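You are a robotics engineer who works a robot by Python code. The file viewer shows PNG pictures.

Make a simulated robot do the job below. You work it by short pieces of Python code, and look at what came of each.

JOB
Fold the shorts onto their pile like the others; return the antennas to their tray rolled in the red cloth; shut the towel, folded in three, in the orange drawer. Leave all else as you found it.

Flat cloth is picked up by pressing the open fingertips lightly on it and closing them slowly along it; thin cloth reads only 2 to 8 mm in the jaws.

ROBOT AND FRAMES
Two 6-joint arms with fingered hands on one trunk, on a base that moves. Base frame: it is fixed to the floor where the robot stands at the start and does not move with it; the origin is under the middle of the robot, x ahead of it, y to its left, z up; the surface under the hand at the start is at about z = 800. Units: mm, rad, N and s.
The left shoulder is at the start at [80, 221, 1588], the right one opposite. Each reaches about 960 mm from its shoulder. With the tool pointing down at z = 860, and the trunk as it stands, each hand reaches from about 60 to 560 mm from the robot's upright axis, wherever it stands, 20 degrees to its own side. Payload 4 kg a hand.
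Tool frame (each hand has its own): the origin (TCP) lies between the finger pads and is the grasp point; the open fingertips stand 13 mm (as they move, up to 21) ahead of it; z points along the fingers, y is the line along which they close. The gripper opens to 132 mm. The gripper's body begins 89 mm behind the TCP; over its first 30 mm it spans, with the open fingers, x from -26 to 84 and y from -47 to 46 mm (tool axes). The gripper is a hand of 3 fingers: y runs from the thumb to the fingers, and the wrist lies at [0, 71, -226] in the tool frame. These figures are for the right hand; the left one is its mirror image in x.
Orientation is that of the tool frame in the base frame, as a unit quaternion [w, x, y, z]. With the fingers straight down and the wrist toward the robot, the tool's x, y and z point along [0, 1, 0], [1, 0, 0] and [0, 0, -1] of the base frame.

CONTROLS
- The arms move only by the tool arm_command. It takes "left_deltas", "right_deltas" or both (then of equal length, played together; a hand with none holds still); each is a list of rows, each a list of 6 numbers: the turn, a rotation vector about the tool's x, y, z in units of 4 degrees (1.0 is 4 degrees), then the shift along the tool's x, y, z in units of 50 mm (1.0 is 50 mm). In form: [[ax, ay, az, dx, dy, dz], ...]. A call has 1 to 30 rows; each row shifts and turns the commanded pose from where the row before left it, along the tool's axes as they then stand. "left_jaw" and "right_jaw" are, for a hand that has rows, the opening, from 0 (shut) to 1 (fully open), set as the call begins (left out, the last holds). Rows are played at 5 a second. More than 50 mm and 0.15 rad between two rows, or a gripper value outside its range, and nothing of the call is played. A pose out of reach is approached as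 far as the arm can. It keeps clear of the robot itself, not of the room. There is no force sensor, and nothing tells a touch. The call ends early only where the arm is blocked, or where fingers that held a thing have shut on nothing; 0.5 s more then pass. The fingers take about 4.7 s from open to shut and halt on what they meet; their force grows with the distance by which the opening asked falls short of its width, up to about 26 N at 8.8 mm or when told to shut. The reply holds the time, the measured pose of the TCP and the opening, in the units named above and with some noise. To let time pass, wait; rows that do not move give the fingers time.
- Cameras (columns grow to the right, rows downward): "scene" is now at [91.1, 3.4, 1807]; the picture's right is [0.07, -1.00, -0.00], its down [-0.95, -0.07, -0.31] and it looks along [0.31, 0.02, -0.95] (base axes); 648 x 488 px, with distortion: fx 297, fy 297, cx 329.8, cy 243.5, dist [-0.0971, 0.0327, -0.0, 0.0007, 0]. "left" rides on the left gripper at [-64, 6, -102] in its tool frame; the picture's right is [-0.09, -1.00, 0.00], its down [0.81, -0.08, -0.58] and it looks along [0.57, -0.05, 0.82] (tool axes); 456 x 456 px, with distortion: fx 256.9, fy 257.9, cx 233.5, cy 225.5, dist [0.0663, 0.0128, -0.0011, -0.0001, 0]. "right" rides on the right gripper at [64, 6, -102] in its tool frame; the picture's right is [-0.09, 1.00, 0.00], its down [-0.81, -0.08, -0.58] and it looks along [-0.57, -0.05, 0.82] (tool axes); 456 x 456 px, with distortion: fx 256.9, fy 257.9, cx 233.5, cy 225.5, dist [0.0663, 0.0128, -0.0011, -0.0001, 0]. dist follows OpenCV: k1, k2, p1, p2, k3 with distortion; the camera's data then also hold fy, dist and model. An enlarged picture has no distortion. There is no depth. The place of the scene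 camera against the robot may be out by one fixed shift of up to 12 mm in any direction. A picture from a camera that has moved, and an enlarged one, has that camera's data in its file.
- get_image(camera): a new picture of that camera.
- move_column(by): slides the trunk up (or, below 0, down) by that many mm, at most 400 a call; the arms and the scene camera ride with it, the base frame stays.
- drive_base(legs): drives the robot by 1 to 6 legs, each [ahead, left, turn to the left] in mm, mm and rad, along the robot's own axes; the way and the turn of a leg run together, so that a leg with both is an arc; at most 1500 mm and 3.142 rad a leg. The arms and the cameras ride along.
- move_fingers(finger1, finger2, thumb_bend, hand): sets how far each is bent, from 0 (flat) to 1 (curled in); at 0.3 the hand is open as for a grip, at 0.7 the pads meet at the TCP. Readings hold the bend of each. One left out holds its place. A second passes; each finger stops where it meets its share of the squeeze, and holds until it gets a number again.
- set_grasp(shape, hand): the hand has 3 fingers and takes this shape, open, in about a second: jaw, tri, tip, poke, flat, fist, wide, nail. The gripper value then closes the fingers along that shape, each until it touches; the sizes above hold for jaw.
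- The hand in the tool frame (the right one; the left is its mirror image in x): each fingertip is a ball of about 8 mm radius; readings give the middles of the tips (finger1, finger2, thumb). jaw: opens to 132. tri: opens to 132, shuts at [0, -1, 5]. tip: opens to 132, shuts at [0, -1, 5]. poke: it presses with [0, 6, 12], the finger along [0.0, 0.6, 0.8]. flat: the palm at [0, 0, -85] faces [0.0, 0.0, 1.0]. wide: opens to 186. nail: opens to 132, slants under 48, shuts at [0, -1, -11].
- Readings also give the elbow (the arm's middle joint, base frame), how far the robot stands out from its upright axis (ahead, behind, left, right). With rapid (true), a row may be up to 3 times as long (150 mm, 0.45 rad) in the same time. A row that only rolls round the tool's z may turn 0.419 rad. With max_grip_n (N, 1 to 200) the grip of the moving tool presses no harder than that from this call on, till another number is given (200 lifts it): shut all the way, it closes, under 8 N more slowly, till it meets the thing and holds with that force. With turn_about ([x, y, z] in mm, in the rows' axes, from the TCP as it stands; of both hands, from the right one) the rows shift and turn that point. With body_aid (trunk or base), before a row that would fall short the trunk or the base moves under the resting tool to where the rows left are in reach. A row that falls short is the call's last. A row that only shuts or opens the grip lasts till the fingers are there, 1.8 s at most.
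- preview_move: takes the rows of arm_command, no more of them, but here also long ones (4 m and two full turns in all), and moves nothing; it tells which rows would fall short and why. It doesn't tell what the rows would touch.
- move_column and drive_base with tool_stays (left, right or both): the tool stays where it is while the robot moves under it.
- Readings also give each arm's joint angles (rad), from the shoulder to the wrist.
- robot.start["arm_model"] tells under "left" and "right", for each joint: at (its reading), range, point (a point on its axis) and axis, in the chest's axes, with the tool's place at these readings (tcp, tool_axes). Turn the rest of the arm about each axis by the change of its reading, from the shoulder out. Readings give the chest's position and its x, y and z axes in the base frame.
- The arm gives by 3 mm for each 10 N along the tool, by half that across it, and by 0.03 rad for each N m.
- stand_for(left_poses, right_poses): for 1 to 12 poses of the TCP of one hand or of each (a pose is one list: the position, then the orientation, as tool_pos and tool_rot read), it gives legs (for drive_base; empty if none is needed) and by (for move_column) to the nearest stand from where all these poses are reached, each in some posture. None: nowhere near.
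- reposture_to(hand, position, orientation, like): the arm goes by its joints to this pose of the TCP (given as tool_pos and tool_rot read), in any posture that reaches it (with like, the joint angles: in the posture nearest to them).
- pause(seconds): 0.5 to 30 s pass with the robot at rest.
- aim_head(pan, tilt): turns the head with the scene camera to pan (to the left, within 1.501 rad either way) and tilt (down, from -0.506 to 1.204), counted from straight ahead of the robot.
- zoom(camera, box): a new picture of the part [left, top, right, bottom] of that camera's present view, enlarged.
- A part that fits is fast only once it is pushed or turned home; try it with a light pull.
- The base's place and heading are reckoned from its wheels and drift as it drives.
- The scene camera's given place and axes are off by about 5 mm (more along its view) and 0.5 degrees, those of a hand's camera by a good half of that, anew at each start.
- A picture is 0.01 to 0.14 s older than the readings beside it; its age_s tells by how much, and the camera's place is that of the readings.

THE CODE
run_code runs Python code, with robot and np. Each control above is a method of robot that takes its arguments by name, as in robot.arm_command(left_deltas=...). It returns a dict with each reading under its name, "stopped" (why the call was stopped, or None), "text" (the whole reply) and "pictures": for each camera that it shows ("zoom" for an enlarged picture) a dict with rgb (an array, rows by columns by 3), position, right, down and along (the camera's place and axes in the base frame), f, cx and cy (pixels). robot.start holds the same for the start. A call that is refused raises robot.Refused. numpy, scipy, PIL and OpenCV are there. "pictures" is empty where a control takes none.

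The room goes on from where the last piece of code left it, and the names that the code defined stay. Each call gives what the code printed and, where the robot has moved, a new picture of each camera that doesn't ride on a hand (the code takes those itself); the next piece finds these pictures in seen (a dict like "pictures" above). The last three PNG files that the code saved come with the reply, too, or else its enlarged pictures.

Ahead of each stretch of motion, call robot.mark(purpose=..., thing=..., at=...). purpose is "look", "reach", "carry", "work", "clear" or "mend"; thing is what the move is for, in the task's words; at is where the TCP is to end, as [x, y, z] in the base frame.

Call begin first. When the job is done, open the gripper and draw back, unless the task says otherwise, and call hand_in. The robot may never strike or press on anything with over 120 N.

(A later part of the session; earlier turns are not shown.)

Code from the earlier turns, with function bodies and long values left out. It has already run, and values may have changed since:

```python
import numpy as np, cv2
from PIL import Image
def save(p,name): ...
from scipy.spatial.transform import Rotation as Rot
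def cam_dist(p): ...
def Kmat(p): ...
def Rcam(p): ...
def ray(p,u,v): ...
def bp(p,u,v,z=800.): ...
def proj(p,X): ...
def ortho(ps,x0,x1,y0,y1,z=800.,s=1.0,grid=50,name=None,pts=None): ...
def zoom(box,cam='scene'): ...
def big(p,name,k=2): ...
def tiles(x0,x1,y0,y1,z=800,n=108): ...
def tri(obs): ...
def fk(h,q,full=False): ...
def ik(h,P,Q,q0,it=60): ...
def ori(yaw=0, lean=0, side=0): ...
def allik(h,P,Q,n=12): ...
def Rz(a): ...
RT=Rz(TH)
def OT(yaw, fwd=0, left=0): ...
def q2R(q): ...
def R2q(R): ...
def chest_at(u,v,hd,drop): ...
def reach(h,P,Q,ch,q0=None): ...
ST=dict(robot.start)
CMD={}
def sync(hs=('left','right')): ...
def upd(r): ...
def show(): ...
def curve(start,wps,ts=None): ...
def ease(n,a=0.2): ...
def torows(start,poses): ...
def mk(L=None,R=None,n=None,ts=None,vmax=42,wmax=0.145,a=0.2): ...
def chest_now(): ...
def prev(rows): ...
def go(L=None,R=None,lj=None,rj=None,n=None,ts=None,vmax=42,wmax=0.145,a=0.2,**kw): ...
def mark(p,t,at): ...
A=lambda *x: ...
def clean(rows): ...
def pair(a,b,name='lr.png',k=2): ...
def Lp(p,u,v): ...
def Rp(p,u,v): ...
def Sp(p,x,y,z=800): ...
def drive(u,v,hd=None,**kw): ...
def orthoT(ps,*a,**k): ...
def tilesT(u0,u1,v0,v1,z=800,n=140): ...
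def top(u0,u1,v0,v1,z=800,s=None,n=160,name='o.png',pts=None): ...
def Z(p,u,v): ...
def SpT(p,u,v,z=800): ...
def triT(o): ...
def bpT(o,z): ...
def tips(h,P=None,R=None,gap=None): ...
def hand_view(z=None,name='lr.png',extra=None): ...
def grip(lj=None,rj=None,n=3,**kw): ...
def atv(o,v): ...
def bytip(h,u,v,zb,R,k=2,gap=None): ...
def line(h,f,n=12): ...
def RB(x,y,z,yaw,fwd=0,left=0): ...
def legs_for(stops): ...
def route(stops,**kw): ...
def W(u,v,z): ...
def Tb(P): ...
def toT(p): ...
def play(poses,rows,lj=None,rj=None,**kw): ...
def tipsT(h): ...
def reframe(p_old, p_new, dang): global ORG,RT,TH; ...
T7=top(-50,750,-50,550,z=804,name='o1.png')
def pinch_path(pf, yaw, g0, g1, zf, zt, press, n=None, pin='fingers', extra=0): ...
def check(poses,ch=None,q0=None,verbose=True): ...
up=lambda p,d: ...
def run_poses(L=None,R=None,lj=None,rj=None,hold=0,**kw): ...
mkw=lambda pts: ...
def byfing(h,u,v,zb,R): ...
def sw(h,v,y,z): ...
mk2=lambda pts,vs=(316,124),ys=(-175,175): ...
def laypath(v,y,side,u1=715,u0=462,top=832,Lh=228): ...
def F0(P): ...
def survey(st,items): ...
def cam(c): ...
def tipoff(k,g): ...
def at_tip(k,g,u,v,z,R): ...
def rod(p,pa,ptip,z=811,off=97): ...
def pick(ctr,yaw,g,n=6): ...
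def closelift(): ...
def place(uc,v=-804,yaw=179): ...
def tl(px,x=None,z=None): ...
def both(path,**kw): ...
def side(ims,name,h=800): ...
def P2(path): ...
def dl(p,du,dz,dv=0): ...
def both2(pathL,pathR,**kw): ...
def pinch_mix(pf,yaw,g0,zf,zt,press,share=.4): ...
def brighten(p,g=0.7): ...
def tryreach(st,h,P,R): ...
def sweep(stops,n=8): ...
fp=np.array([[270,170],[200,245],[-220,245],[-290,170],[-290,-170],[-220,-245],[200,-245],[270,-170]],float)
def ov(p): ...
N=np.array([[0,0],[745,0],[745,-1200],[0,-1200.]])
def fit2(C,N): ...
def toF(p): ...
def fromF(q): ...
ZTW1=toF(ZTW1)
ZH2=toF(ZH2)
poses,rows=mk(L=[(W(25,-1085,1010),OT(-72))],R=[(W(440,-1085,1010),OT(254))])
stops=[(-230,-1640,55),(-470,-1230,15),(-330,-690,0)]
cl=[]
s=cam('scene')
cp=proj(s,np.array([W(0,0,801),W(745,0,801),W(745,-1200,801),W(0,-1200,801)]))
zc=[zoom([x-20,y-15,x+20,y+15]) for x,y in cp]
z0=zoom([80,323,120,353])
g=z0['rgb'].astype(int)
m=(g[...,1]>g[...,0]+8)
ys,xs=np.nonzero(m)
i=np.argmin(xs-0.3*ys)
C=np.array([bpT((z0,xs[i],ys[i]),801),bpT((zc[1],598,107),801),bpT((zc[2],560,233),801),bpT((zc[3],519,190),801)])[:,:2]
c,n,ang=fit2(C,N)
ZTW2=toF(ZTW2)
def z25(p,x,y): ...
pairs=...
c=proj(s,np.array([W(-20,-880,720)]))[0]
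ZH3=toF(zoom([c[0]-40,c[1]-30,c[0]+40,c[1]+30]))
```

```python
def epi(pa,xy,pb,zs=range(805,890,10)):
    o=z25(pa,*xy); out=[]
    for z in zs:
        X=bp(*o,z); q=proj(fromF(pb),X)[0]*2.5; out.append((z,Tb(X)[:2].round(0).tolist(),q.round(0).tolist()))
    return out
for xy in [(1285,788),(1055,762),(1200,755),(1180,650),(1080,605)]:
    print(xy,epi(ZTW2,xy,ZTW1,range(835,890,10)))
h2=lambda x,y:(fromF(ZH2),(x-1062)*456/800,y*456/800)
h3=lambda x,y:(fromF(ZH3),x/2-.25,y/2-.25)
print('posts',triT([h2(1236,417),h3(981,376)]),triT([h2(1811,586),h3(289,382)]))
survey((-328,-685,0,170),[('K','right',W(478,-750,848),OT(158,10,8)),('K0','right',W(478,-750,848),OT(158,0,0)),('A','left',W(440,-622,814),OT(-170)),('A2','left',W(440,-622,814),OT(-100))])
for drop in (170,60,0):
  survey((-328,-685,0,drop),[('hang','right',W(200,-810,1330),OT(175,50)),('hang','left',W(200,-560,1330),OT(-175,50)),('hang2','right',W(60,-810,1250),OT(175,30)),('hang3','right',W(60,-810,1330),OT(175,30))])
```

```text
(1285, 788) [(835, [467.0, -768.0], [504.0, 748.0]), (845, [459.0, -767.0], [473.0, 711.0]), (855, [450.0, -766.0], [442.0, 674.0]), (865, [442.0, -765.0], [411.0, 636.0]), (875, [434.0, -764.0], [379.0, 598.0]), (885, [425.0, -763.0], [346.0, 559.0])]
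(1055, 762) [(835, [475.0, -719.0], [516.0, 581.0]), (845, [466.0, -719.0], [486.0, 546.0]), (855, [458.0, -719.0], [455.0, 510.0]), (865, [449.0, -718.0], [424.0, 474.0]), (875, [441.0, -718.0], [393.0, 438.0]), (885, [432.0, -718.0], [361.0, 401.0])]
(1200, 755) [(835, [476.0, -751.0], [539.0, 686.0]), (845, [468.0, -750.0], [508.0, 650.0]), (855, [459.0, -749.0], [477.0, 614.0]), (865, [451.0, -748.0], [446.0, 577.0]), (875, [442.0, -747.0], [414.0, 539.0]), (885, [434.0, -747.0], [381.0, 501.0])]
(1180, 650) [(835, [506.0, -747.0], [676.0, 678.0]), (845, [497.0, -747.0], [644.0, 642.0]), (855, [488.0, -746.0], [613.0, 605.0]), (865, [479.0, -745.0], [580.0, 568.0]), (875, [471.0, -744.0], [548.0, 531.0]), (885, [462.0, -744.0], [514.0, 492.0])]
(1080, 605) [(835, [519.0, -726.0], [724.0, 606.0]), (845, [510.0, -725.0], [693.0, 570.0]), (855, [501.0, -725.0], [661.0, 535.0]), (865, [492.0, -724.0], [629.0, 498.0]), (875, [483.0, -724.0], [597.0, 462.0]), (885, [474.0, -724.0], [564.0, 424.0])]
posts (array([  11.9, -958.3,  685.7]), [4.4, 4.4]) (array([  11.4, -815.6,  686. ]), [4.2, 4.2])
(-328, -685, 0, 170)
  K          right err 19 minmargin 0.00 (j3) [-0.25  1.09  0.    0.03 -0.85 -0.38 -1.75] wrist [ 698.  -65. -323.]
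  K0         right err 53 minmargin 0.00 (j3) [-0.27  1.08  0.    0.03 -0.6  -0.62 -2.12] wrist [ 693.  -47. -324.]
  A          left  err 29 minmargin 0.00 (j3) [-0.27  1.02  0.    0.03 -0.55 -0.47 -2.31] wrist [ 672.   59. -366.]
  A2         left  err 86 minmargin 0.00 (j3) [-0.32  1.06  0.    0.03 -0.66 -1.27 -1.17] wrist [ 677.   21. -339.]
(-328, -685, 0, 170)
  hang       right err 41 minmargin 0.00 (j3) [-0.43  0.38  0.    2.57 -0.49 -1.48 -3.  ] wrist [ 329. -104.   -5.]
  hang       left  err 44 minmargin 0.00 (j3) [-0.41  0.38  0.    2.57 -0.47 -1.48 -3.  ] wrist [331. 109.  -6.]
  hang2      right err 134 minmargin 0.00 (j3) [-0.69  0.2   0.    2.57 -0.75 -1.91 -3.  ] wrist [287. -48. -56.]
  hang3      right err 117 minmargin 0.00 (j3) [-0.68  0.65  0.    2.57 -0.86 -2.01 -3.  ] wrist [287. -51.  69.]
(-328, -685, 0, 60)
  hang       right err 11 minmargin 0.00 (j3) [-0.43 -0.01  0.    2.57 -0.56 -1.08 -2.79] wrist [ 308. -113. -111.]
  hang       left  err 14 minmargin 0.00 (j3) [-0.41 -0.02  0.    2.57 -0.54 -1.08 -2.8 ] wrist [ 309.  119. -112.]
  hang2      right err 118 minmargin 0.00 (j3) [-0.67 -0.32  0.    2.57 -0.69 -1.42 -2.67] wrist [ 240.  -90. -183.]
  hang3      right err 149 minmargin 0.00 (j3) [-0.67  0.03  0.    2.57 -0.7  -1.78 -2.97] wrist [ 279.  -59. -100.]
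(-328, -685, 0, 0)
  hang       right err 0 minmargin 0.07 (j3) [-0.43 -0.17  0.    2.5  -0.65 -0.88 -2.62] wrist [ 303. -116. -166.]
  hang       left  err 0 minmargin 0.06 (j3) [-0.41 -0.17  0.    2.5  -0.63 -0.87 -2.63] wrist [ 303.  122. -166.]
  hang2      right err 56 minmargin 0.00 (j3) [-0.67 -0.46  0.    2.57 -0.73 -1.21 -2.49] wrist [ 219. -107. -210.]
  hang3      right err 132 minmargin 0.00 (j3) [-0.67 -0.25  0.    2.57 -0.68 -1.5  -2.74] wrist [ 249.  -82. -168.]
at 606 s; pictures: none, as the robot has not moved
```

```python
mark('reach','towel corners',W(468,-745,848))
drive(-232,-685,0); show()
RK=OT(170,0,0); LA=OT(-170)
poses,rows=mk(L=[(W(360,-540,960),OT(-166)),(W(430,-570,920),LA)],R=[(W(380,-810,975),OT(166)),(W(466,-746,935),RK)])
check(poses); play(poses,rows,lj=56,rj=44,max_grip_n=200)
pl,pr=hand_view(None,'hv.png',extra=np.array([W(465,-773,869),W(483,-724,875),W(463,-767,840),W(462,-719,850),W(414,-599,806),W(417,-631,838)]))
```

```text
left T [ 325.1 -496.7 1010.5] y [-0.96 -0.28  0.  ] z [ 0.  0. -1.] gap 69.7 q [-0.12  0.21  0.    2.02 -0.26 -1.57 -2.82] tips [[-11.8, 43.0, 5.1], [11.4, 43.9, 5.3], [0.1, -44.1, 3.4]]
right T [ 312.9 -911.2 1010.7] y [-0.95  0.3  -0.  ] z [ 0.  0. -1.] gap 68.6 q [-0.05  0.18  0.    2.06 -0.22 -1.57 -2.87] tips [[11.7, 41.7, 5.6], [-11.1, 42.5, 4.6], [0.0, -42.6, 4.0]]
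base T [-230. -689.] hd -0.1 chest z 1417.0 t 608.2 stopped None
left n 7 maxerr 0.0 bad [] margins [1.65 1.37 0.59 2.58 0.47 0.2 ] step 0.12 min|j6| 1.20 joint-table 262 end [-0.22  0.42  0.    1.43 -0.27 -1.2  -2.73]
right n 7 maxerr 0.0 bad [] margins [1.56 1.35 0.56 2.54 0.46 0.16] step 0.19 min|j6| 1.17 joint-table 261 end [-0.31  0.57  0.    1.22 -0.33 -1.17 -2.63]
arm-arm 156
left at [ 431.1 -569.6  919.2] err [ 1.1  0.4 -0.8] rot 0.003 gap 56.0
right at [ 467.3 -745.4  934.1] err [ 1.3  0.6 -0.9] rot 0.007 gap 44.8
at 610 s; pictures: scene, hv.png
```

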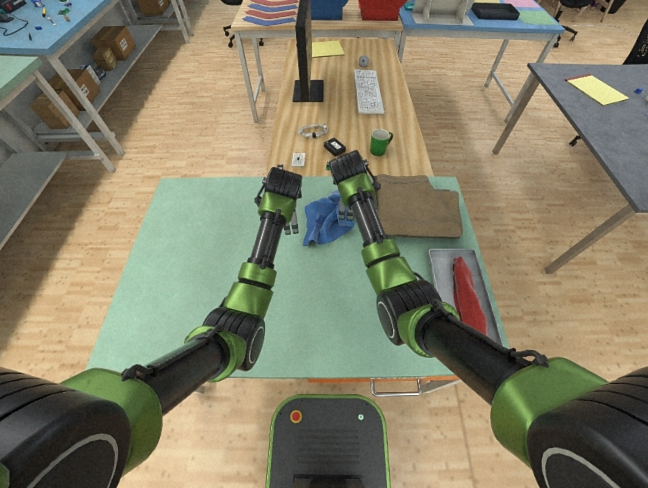

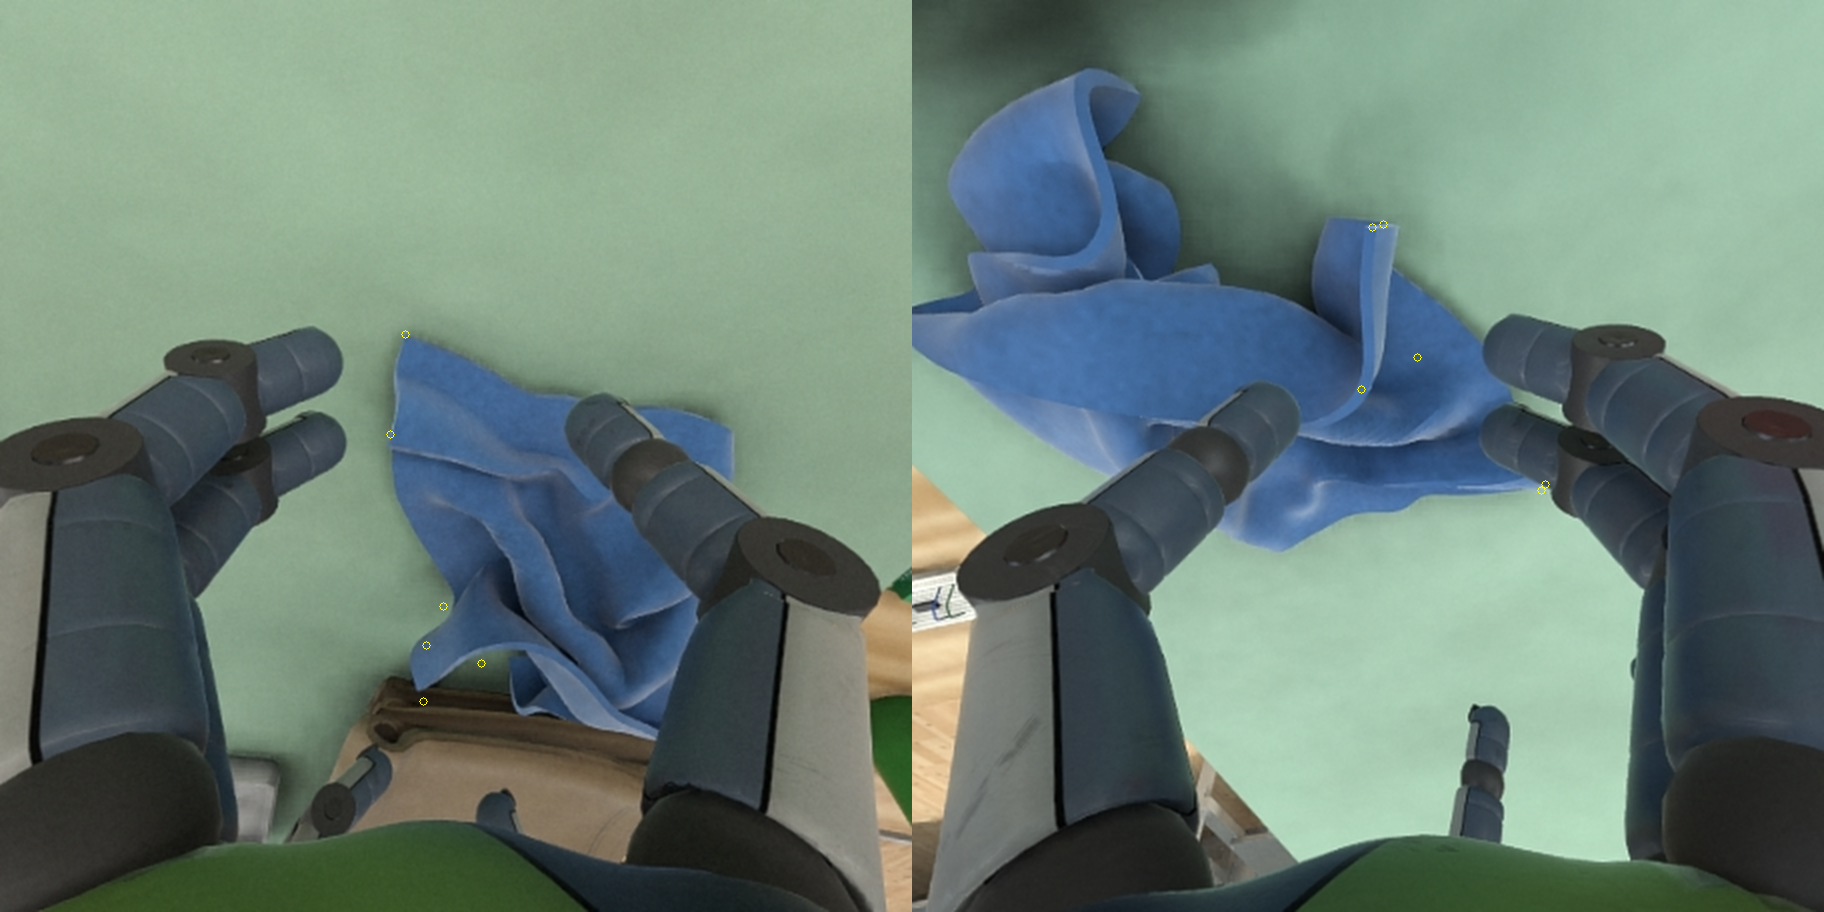

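```python
print('K',triT([Lp(pl,418,689),Rp(pr,1370,228)]),'crease',triT([Lp(pl,411,650),Rp(pr,1398,227)]),'A',bpT(Lp(pl,407,337),805))
print('top edge',triT([Lp(pl,495,645),Rp(pr,1362,390)]))
mark('reach','towel: right corner',W(470,-747,846))
go(R=[(W(470,-747,890),RK),(W(470,-747,845),RK)],vmax=25)
pl,pr=hand_view(None,'hv0.png')
grip(rj=0,n=2)
show(); pl,pr=hand_view(None,'hv.png')
```

```text
K (array([ 463.7, -772.2,  863.4]), [2.4, 2.4]) crease (array([ 456.3, -766.2,  845. ]), [1.8, 1.8]) A [ 414.9 -600.5  805. ]
top edge (array([ 486.5, -719.3,  866.9]), [2.3, 2.3])
right at [ 471.9 -746.6  843.5] err [ 1.9  0.4 -1.5] rot 0.003 gap 44.8
left T [ 431.  -569.5  919.4] y [-0.98 -0.17 -0.  ] z [ 0.  0. -1.] gap 56.0 q [-0.22  0.4   0.    1.45 -0.27 -1.21 -2.73] tips [[-12.3, 36.4, 4.7], [12.0, 36.6, 5.2], [-0.3, -36.4, 3.8]]
right T [ 471.8 -746.6  843.5] y [-0.98  0.18 -0.  ] z [ 0. -0. -1.] gap 0.0 q [-0.31  0.58  0.    0.94 -0.39 -0.92 -2.52] tips [[12.4, 4.6, 5.8], [-12.1, 5.4, 4.8], [0.2, -11.3, 5.3]]
base T [-230. -689.] hd -0.1 chest z 1417.0 t 614.4 stopped None
at 614 s; pictures: scene, hv0.png, hv.png
```

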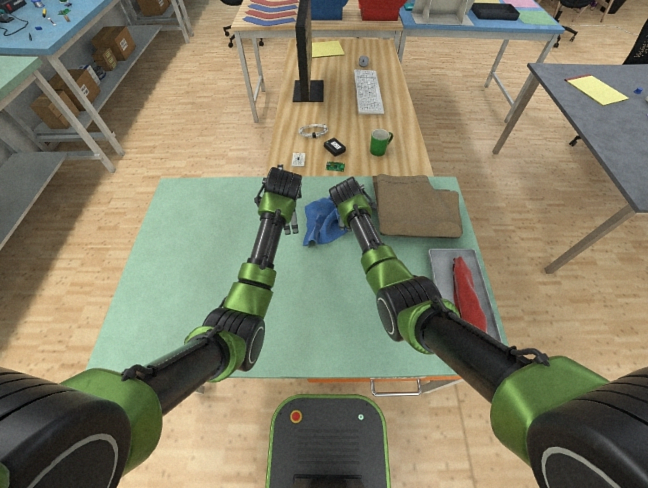

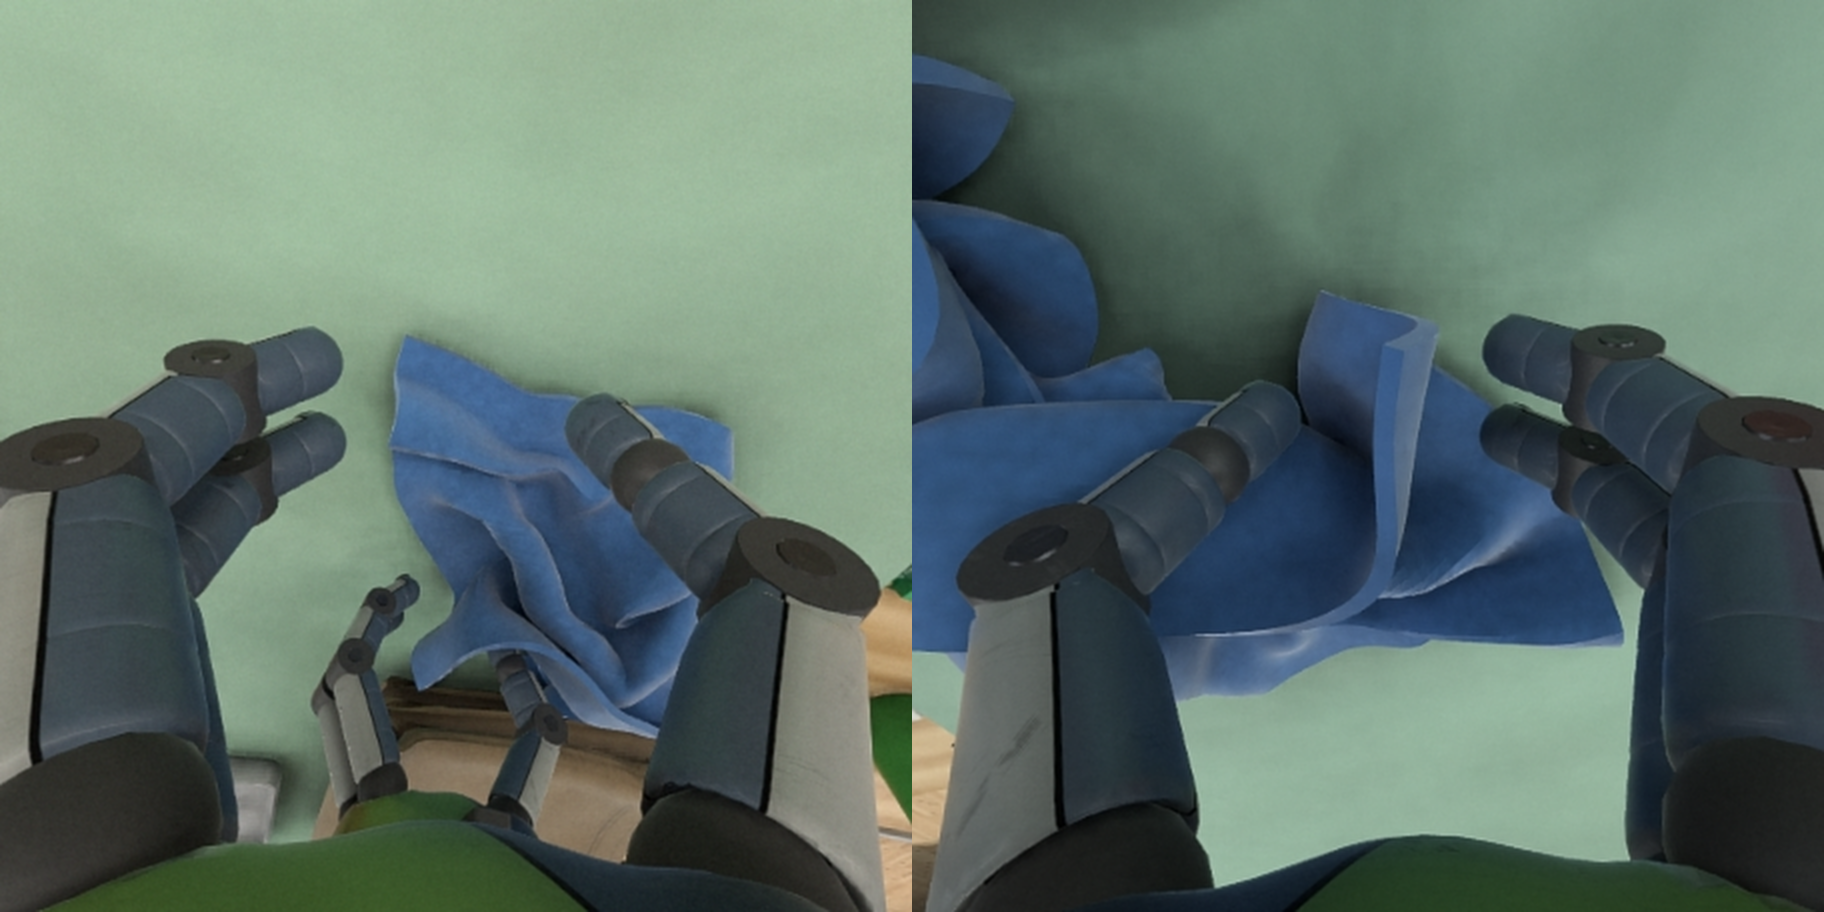

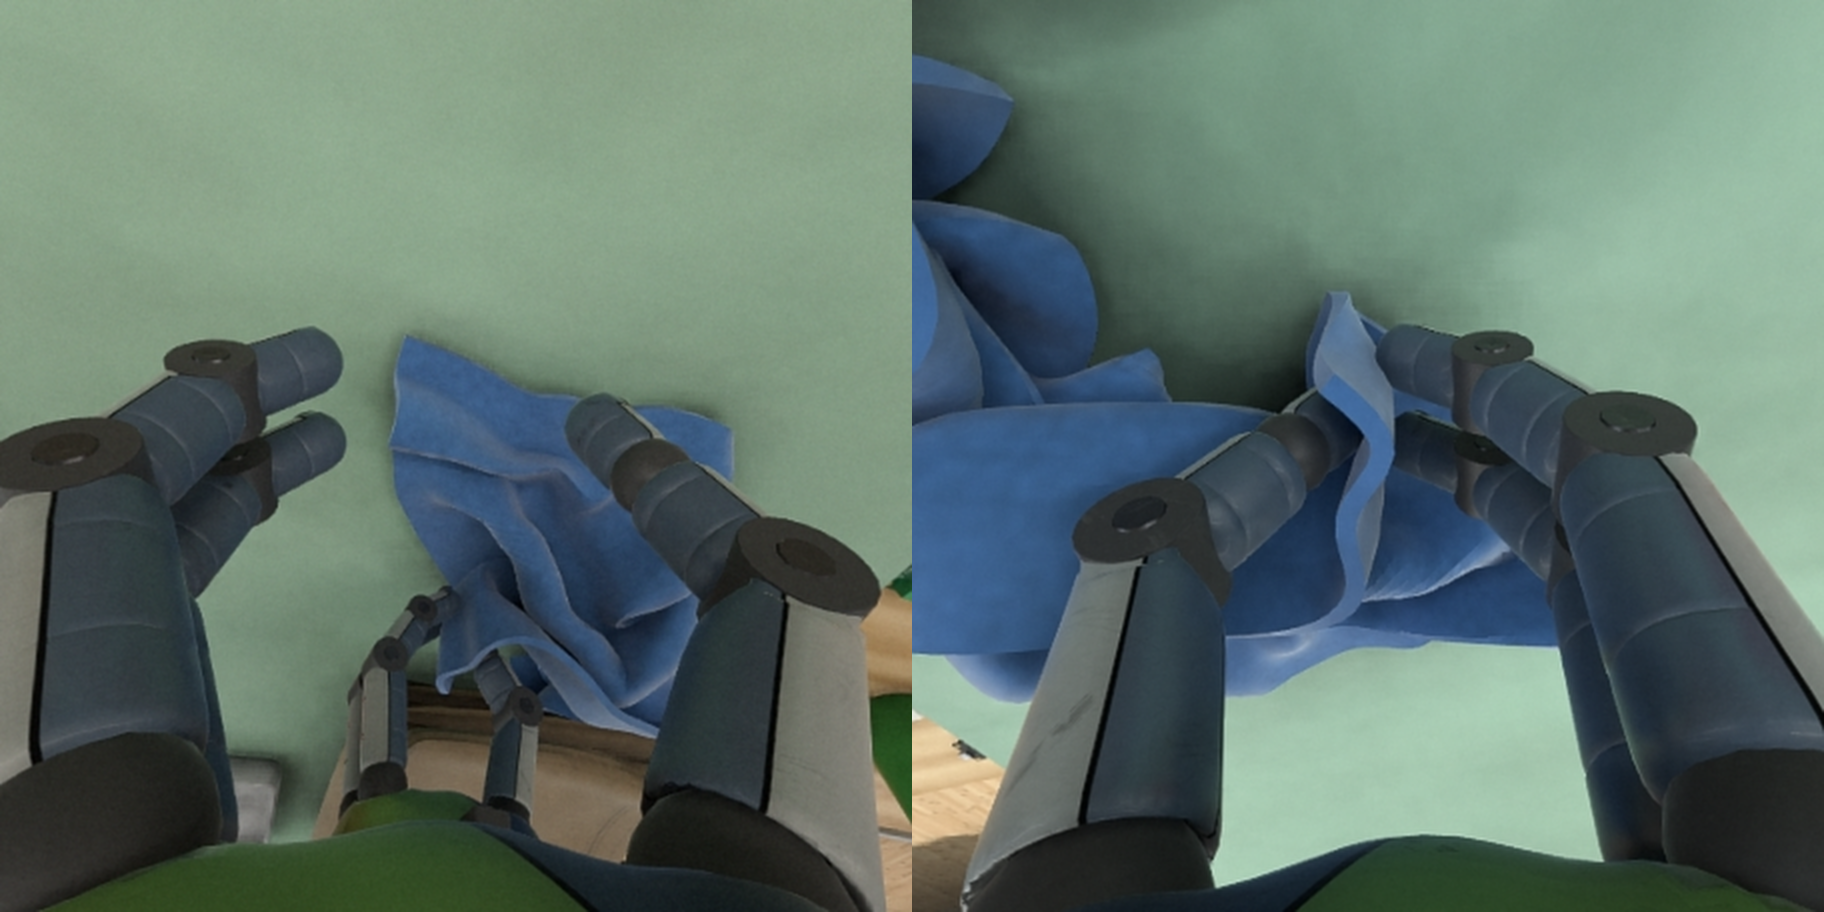

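```python
mark('work','towel: lift by its corner to spread it',W(420,-740,1140))
poses,rows=mk(R=[(W(462,-752,940),OT(162,4)),(W(440,-748,1050),OT(148,12)),(W(425,-740,1145),OT(135,20))],
              L=[(W(390,-550,935),OT(-150,12)),(W(340,-545,930),OT(-125,28)),(W(310,-560,925),OT(-105,40))],vmax=26)
check(poses)
```

```text
left n 14 maxerr 0.1 bad [] margins [1.38 1.05 0.65 1.85 0.56 0.31] step 0.15 min|j6| 1.21 joint-table 259 end [-0.49 -0.1   0.    1.91 -1.01 -1.44 -1.14]
right n 14 maxerr 0.1 bad [] margins [1.42 1.59 0.77 2.07 0.33 0.48] step 0.10 min|j6| 0.94 joint-table 279 end [-0.45  0.57  0.    1.79 -0.79 -1.68 -2.2 ]
arm-arm 162
at 614 s; pictures: none, as the robot has not moved
```

```python
play(poses,rows,lj=60,rj=0); show()
pl,pr=hand_view(None,'hv.png')
s=cam('scene'); c=proj(s,np.array([W(440,-720,930)]))[0]
z1=zoom([c[0]-80,c[1]-60,c[0]+80,c[1]+60]); big(z1,'z.png',2)
```

```text
left at [ 311.1 -559.1  924.5] err [ 1.1  0.9 -0.5] rot 0.005 gap 59.4
right at [ 426.5 -739.3 1143.4] err [ 1.5  0.7 -1.6] rot 0.006 gap 0.0
left T [ 311.1 -559.1  924.5] y [-0.2  -0.97 -0.17] z [ 0.64  0.   -0.77] gap 59.4 q [-0.49 -0.1   0.    1.92 -1.01 -1.44 -1.14] tips [[-10.8, 36.6, 4.9], [11.6, 37.5, 4.6], [0.2, -38.7, 4.7]]
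right T [ 426.5 -739.3 1143.4] y [-0.66  0.71 -0.24] z [ 0.34 -0.   -0.94] gap 0.0 q [-0.45  0.57  0.    1.79 -0.79 -1.68 -2.2 ] tips [[12.4, 4.6, 5.8], [-12.1, 5.4, 4.8], [-0.4, -9.5, 4.5]]
base T [-230. -689.] hd -0.1 chest z 1417.0 t 617.8 stopped None
at 621 s; pictures: scene, hv.png, z.png
```

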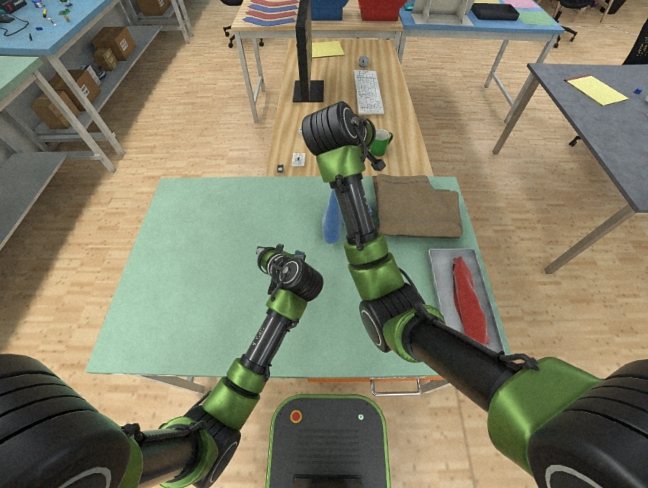

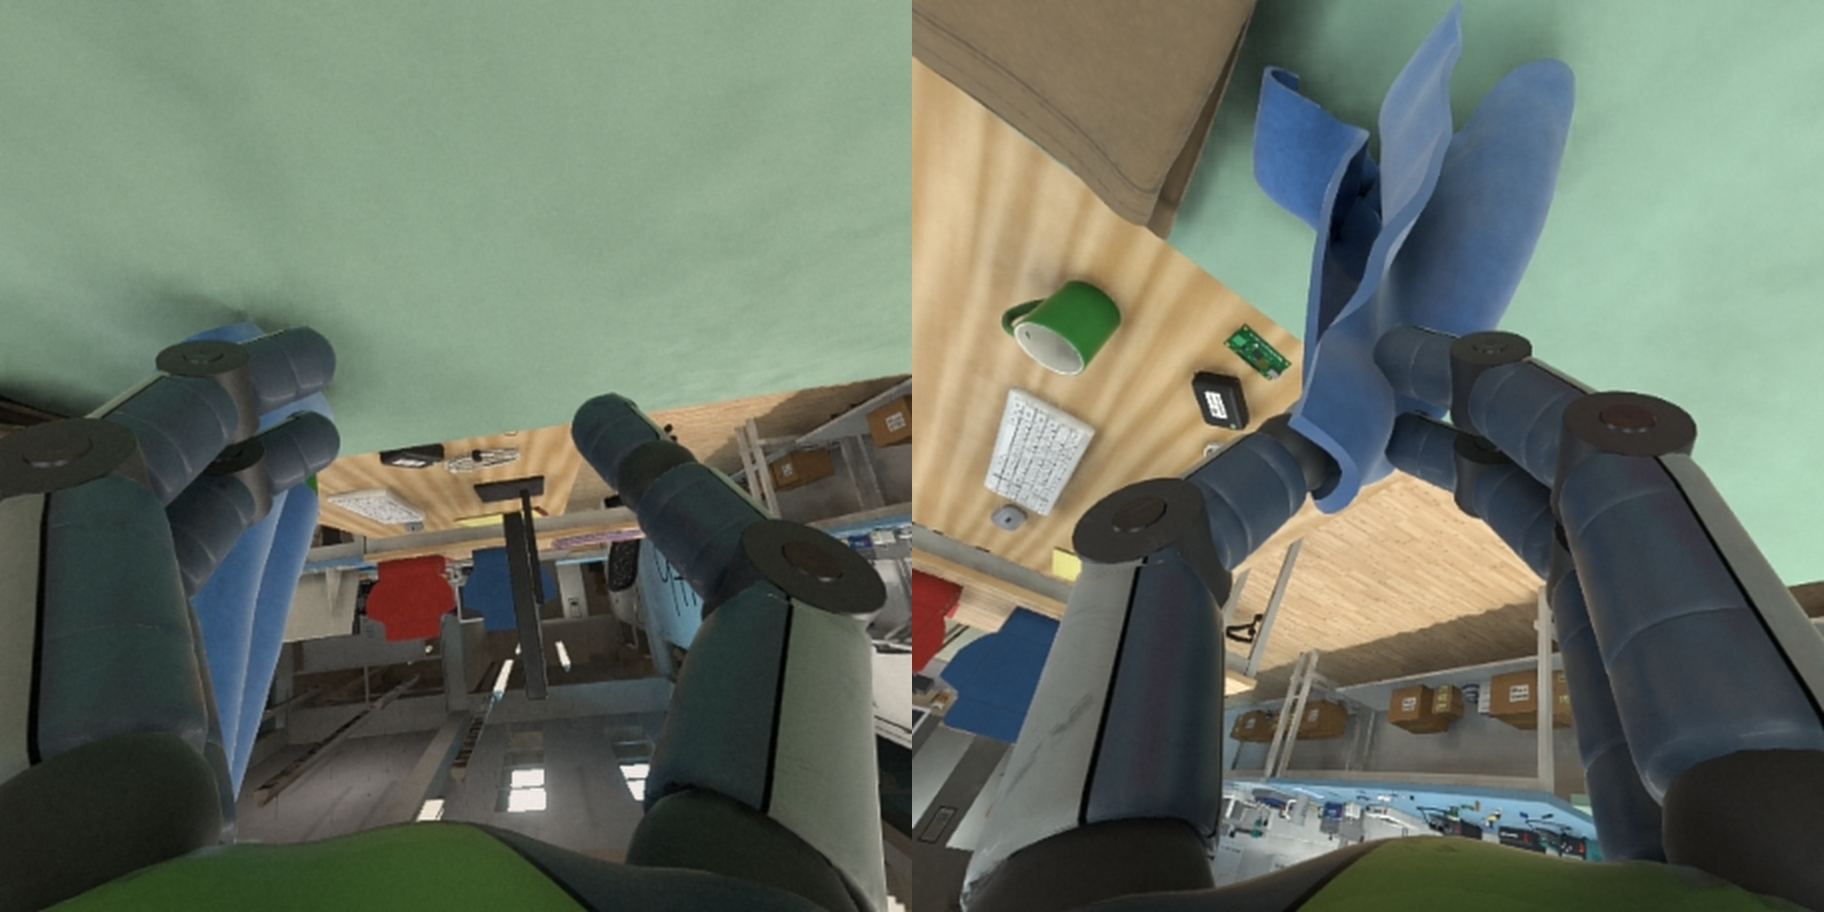

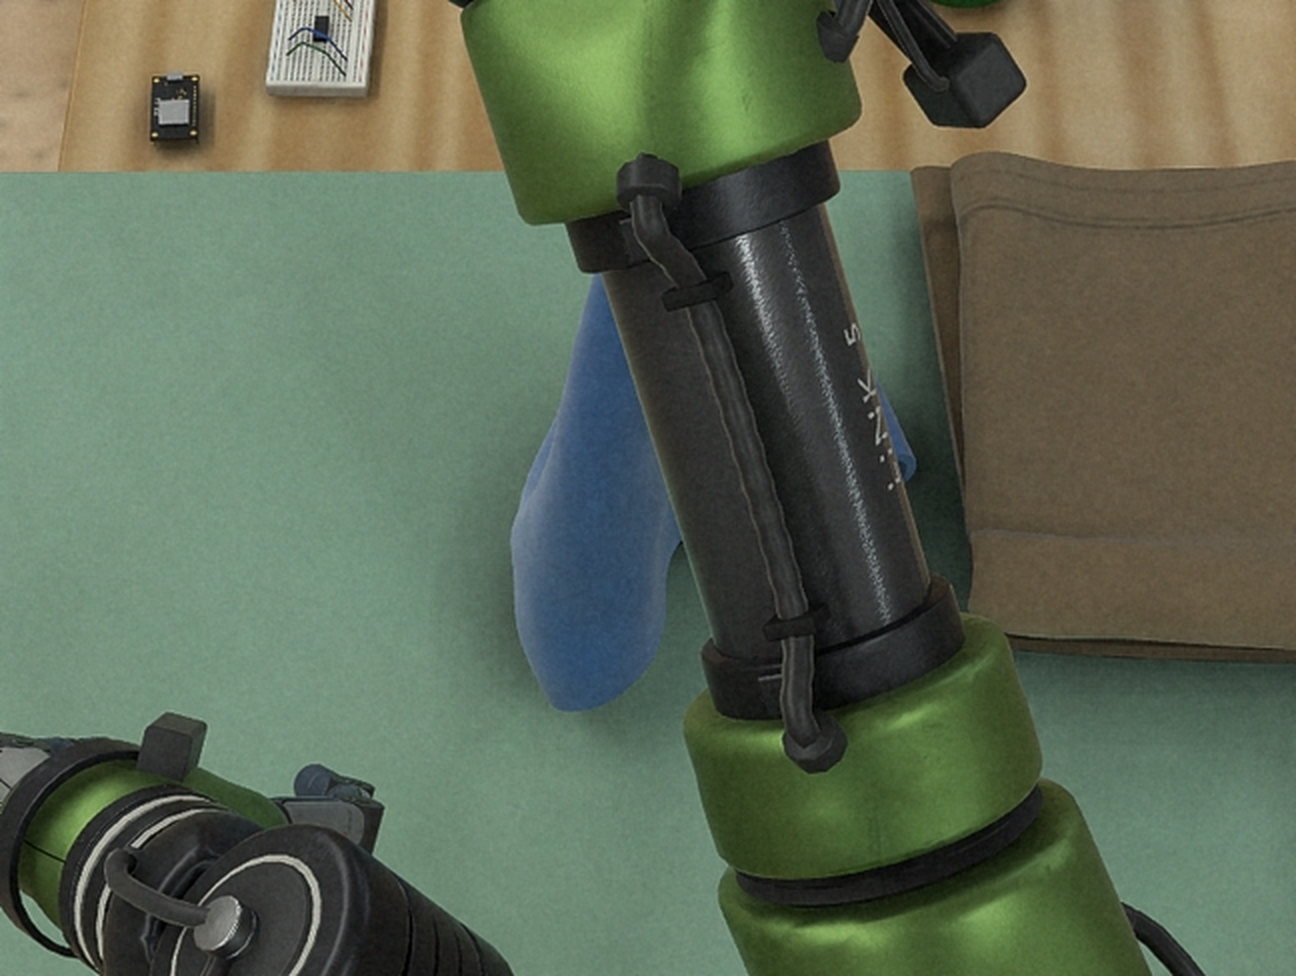

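```python
for z in (850,870,890):
    print(z,'A',bpT(Rp(pr,1458,3),z)[:2],'long edge',bpT(Rp(pr,1420,50),z)[:2],bpT(Rp(pr,1385,95),z)[:2],bpT(Rp(pr,1378,135),z)[:2])
print('hem',[bpT(Rp(pr,x,y),z) for x,y,z in[(1447,140,960),(1385,245,1040),(1345,320,1090)]])
print('cone',bpT(Rp(pr,1560,65),815),bpT(Z(z1,565,708),812),'B',bpT(Rp(pr,1275,70),820))
z2=zoom([150,0,340,190],'right'); big(z2,'z.png',2.2)
print(ST['right_elbow'],Tb(ST['right_elbow']))
for y in (100,80,60,40):
    print(y); poses,rows=mk(R=[(W(425,-700,1160),OT((135+y)/2,20)),(W(425,-660,1175),OT(y,20))]); check(poses)
```

```text
850 A [ 429.8 -767.8] long edge [ 457.6 -770.9] [ 488.  -773.4] [ 508.  -763.5]
870 A [ 425.5 -768.6] long edge [ 451.8 -771.5] [ 480.6 -773.8] [ 499.5 -764.5]
890 A [ 421.1 -769.3] long edge [ 446.  -772.1] [ 473.1 -774.3] [ 491.  -765.5]
hem [array([ 440.9, -743.5,  960. ]), array([ 454.5, -748. , 1040. ]), array([ 455.3, -750.8, 1090. ])]
cone [ 416.8 -698.2  815. ] [ 417.6 -686.5  812. ] B [ 539.9 -838.1  820. ]
[449.0, -27.0, 1123.0] [  60.23889762 -805.25271124 1123.        ]
100
right n 5 maxerr 21.0 bad [4] margins [1.29 1.35 0.82 1.89 0.   0.89] step 0.13 min|j6| 1.73 joint-table 331 end [-0.58  0.82  0.    1.47 -0.98 -2.01 -1.63]
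80
right n 8 maxerr 95.6 bad [4, 5, 6, 7] margins [1.3  1.28 0.8  1.9  0.   0.86] step 0.13 min|j6| 1.71 joint-table 328 end [-0.57  0.88  0.    1.38 -0.94 -2.01 -1.33]
60
right n 11 maxerr 171.0 bad [4, 5, 6, 7, 8, 9] margins [1.32 1.22 0.79 1.9  0.   0.85] step 0.14 min|j6| 1.70 joint-table 326 end [-0.55  0.94  0.    1.32 -0.81 -2.01 -0.99]
40
right n 14 maxerr 245.0 bad [5, 6, 7, 8, 9, 10] margins [1.34 1.19 0.79 1.91 0.   0.85] step 0.18 min|j6| 1.70 joint-table 326 end [-0.53  0.98  0.    1.34 -0.58 -2.01 -0.56]
at 622 s; pictures: z.png
```

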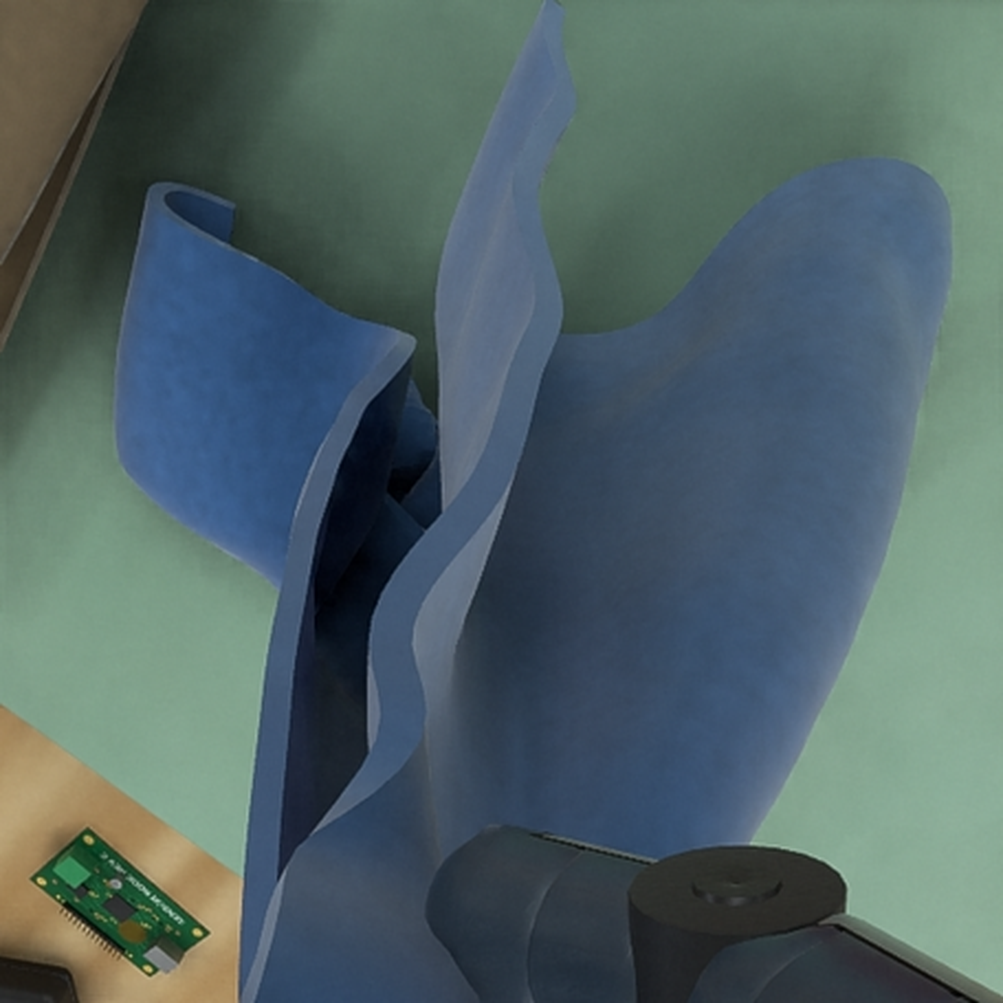

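```python
def RZ(deg): return Rot.from_euler('z',deg,degrees=True).as_matrix()
for az,lean in((-12,50),(-20,50),(-15,42),(-15,58)):
    LG=RZ(az)@OT(-90,lean); PG=W(450,-768,893)
    print(az,lean); poses,rows=mk(L=[(W(335,-660,935),RZ(az/2)@OT(-97,lean-4)),(PG-LG[:,2]*85,LG),(PG,LG)]); check(poses={'left':poses['left'],'right':[CMD['right']]*len(poses['left'])})
    if az==-20:
        pv=robot.preview_move(left_deltas=rows['left']); print(pv['text'][:500])
```

```text
-12 50
left n 10 maxerr 0.0 bad [] margins [1.13 1.07 0.67 1.81 0.48 1.89] step 0.18 min|j6| 1.31 joint-table 238 end [-0.67  0.45  0.    1.07 -1.05 -1.31 -0.58]
right n 10 maxerr 0.0 bad [] margins [1.42 1.59 0.78 2.07 0.33 0.81] step 0.00 min|j6| 1.67 joint-table 323 end [-0.45  0.57  0.    1.79 -0.79 -1.67 -2.19]
arm-arm 100
-20 50
left n 9 maxerr 0.0 bad [] margins [1.18 1.07 0.67 1.84 0.56 1.89] step 0.20 min|j6| 1.17 joint-table 238 end [-0.64  0.39  0.    1.16 -1.02 -1.17 -0.7 ]
right n 9 maxerr 0.0 bad [] margins [1.42 1.59 0.78 2.07 0.33 0.81] step 0.00 min|j6| 1.67 joint-table 323 end [-0.45  0.57  0.    1.79 -0.79 -1.67 -2.19]
arm-arm 112
every row is in reach
left fingertips at the last pose, as now bent (base frame): [[812.0, -117.0, 880.0], [825.0, -126.0, 899.0], [861.0, -58.0, 890.0]]
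-15 42
left n 10 maxerr 0.0 bad [] margins [1.18 1.08 0.67 1.86 0.43 1.87] step 0.18 min|j6| 1.33 joint-table 261 end [-0.65  0.48  0.    1.08 -0.95 -1.33 -0.78]
right n 10 maxerr 0.0 bad [] margins [1.42 1.59 0.78 2.07 0.33 0.81] step 0.00 min|j6| 1.67 joint-table 323 end [-0.45  0.57  0.    1.79 -0.79 -1.67 -2.19]
arm-arm 92
-15 58
left n 9 maxerr 0.0 bad [] margins [1.13 1.07 0.67 1.7  0.57 1.92] step 0.20 min|j6| 1.19 joint-table 213 end [-0.68  0.38  0.    1.09 -1.16 -1.19 -0.45]
right n 9 maxerr 0.0 bad [] margins [1.42 1.59 0.78 2.07 0.33 0.81] step 0.00 min|j6| 1.67 joint-table 323 end [-0.45  0.57  0.    1.79 -0.79 -1.67 -2.19]
arm-arm 120
at 622 s; pictures: scene
```

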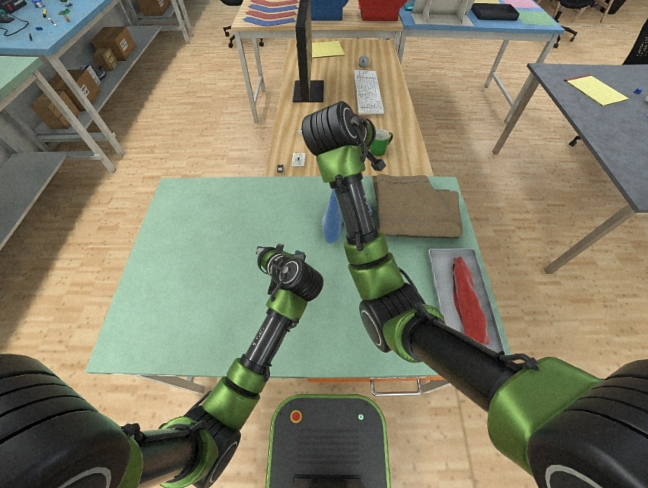

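```python
RK2=OT(135,20,22); LG=RZ(-12)@OT(-90,54)
mark('reach','towel: left corner',W(450,-685,900))
poses,rows=mk(L=[(W(345,-655,950),LG)],R=[(W(425,-655,1155),RK2)],n=9)
check(poses); play(poses,rows,lj=44,rj=0); upd(robot.pause(seconds=0.6))
pl,pr=hand_view(None,'hv.png')
```

```text
left n 9 maxerr 0.1 bad [] margins [1.24 1.06 0.66 1.83 0.57 1.88] step 0.04 min|j6| 1.38 joint-table 272 end [-0.63 -0.01  0.    1.81 -1.03 -1.38 -0.8 ]
right n 9 maxerr 0.1 bad [] margins [1.4  1.56 0.78 2.09 0.29 0.82] step 0.04 min|j6| 1.68 joint-table 324 end [-0.46  0.61  0.    1.78 -0.52 -1.72 -1.9 ]
arm-arm 135
left at [ 346.5 -654.6  949.6] err [ 1.5  0.4 -0.4] rot 0.004 gap 44.5
right at [ 426.5 -654.2 1153.7] err [ 1.5  0.8 -1.3] rot 0.003 gap 0.0
at 626 s; pictures: scene, hv.png
```

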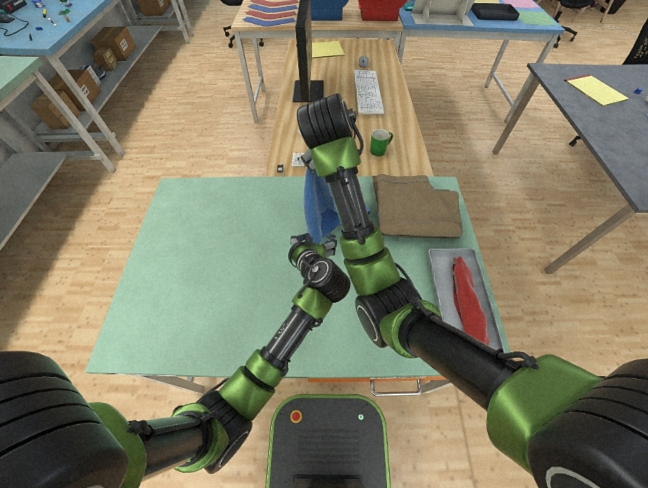

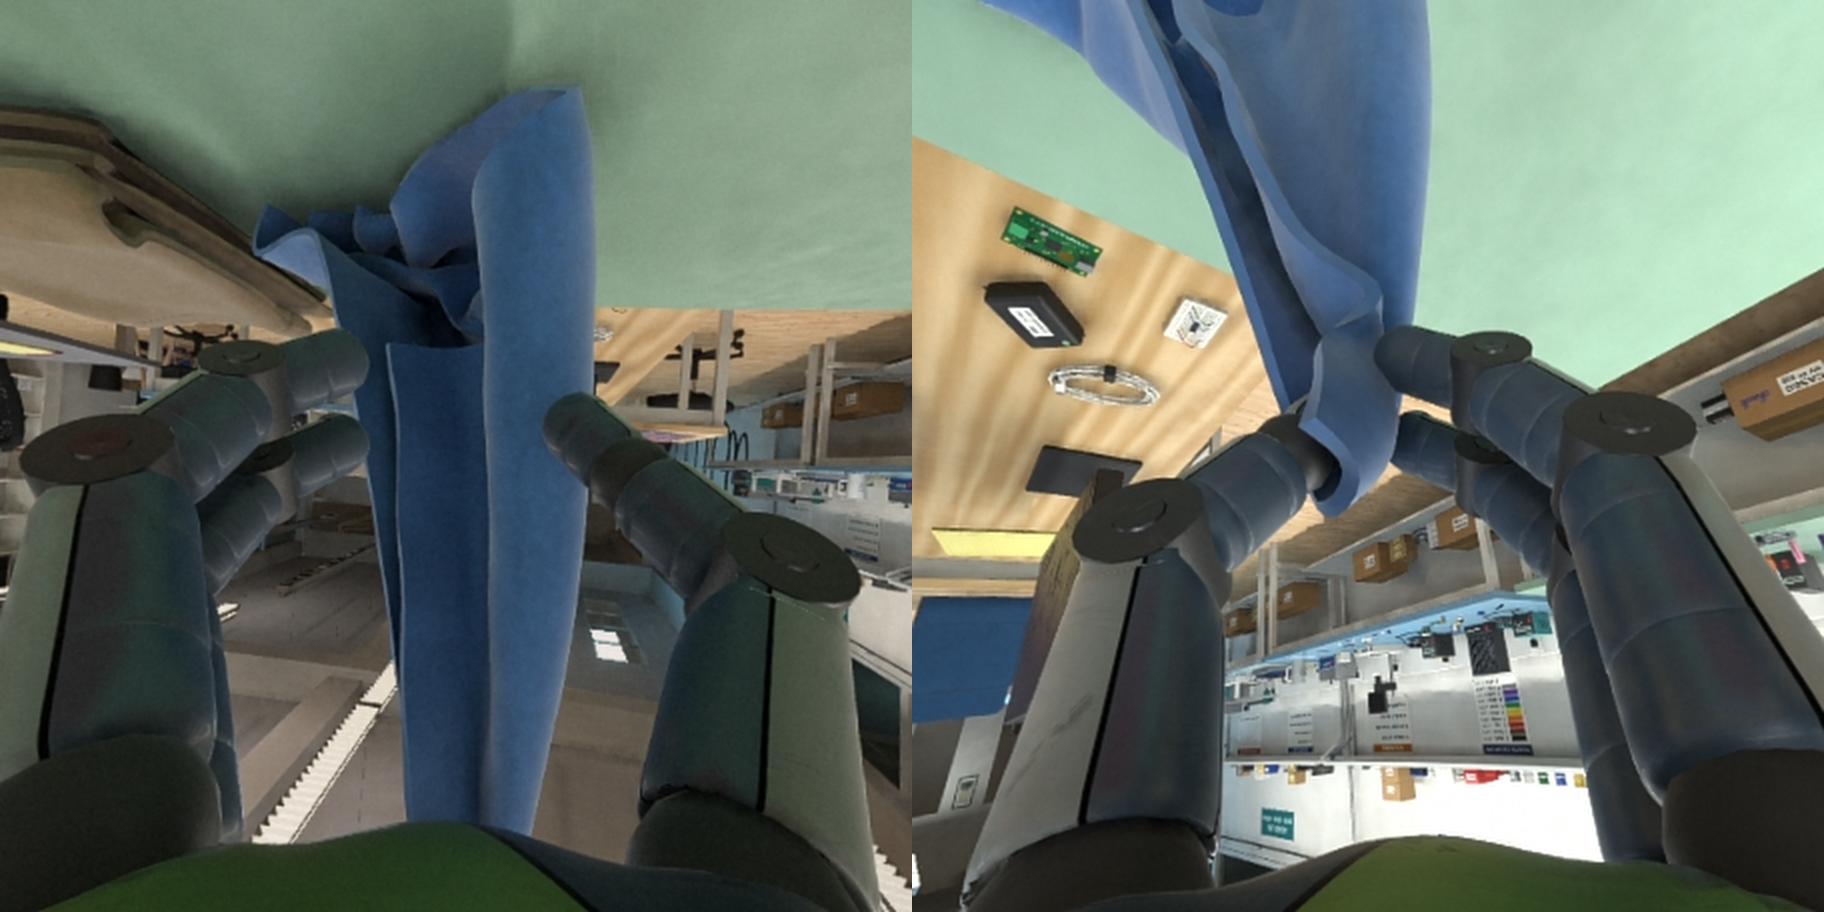

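```python
z1=zoom([150,110,290,250],'left'); z2=zoom([60,0,220,160],'right'); side([z1,z2],'z.png',912)
def ray_tab(p,x,y,other,us):
    o=np.array(p['position']); d=bp(p,x,y,700)-o
    out=[]
    for u in us:
        t=(u-Tb(o)[0])/(RT.T@d)[0]; X=o+t*d; out.append((Tb(X).round(0).tolist(),(proj(other,X)[0]*2+[912,0]).round(0).tolist()))
    return out
print(ray_tab(*Lp(pl,388,345),pr,range(420,520,15)))
print(ray_tab(*Lp(pl,482,347),pr,range(450,560,15)))
print(ray_tab(*Lp(pl,398,520),pr,range(420,520,15)))
```

```text
[([420.0, -698.0, 916.0], [1236.0, -243.0]), ([435.0, -703.0, 913.0], [1206.0, -200.0]), ([450.0, -708.0, 909.0], [1179.0, -162.0]), ([465.0, -713.0, 906.0], [1155.0, -128.0]), ([480.0, -718.0, 903.0], [1132.0, -98.0]), ([495.0, -723.0, 900.0], [1111.0, -70.0]), ([510.0, -728.0, 896.0], [1092.0, -45.0])]
[([450.0, -666.0, 909.0], [1283.0, -62.0]), ([465.0, -668.0, 905.0], [1264.0, -32.0]), ([480.0, -670.0, 902.0], [1246.0, -4.0]), ([495.0, -672.0, 898.0], [1230.0, 21.0]), ([510.0, -675.0, 895.0], [1215.0, 43.0]), ([525.0, -677.0, 892.0], [1201.0, 64.0]), ([540.0, -679.0, 888.0], [1188.0, 83.0]), ([555.0, -681.0, 885.0], [1176.0, 101.0])]
[([420.0, -689.0, 983.0], [1265.0, -108.0]), ([435.0, -693.0, 985.0], [1233.0, -59.0]), ([450.0, -697.0, 986.0], [1203.0, -15.0]), ([465.0, -702.0, 988.0], [1176.0, 24.0]), ([480.0, -706.0, 990.0], [1151.0, 60.0]), ([495.0, -710.0, 992.0], [1127.0, 92.0]), ([510.0, -715.0, 994.0], [1105.0, 122.0])]
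at 626 s; pictures: z.png
```

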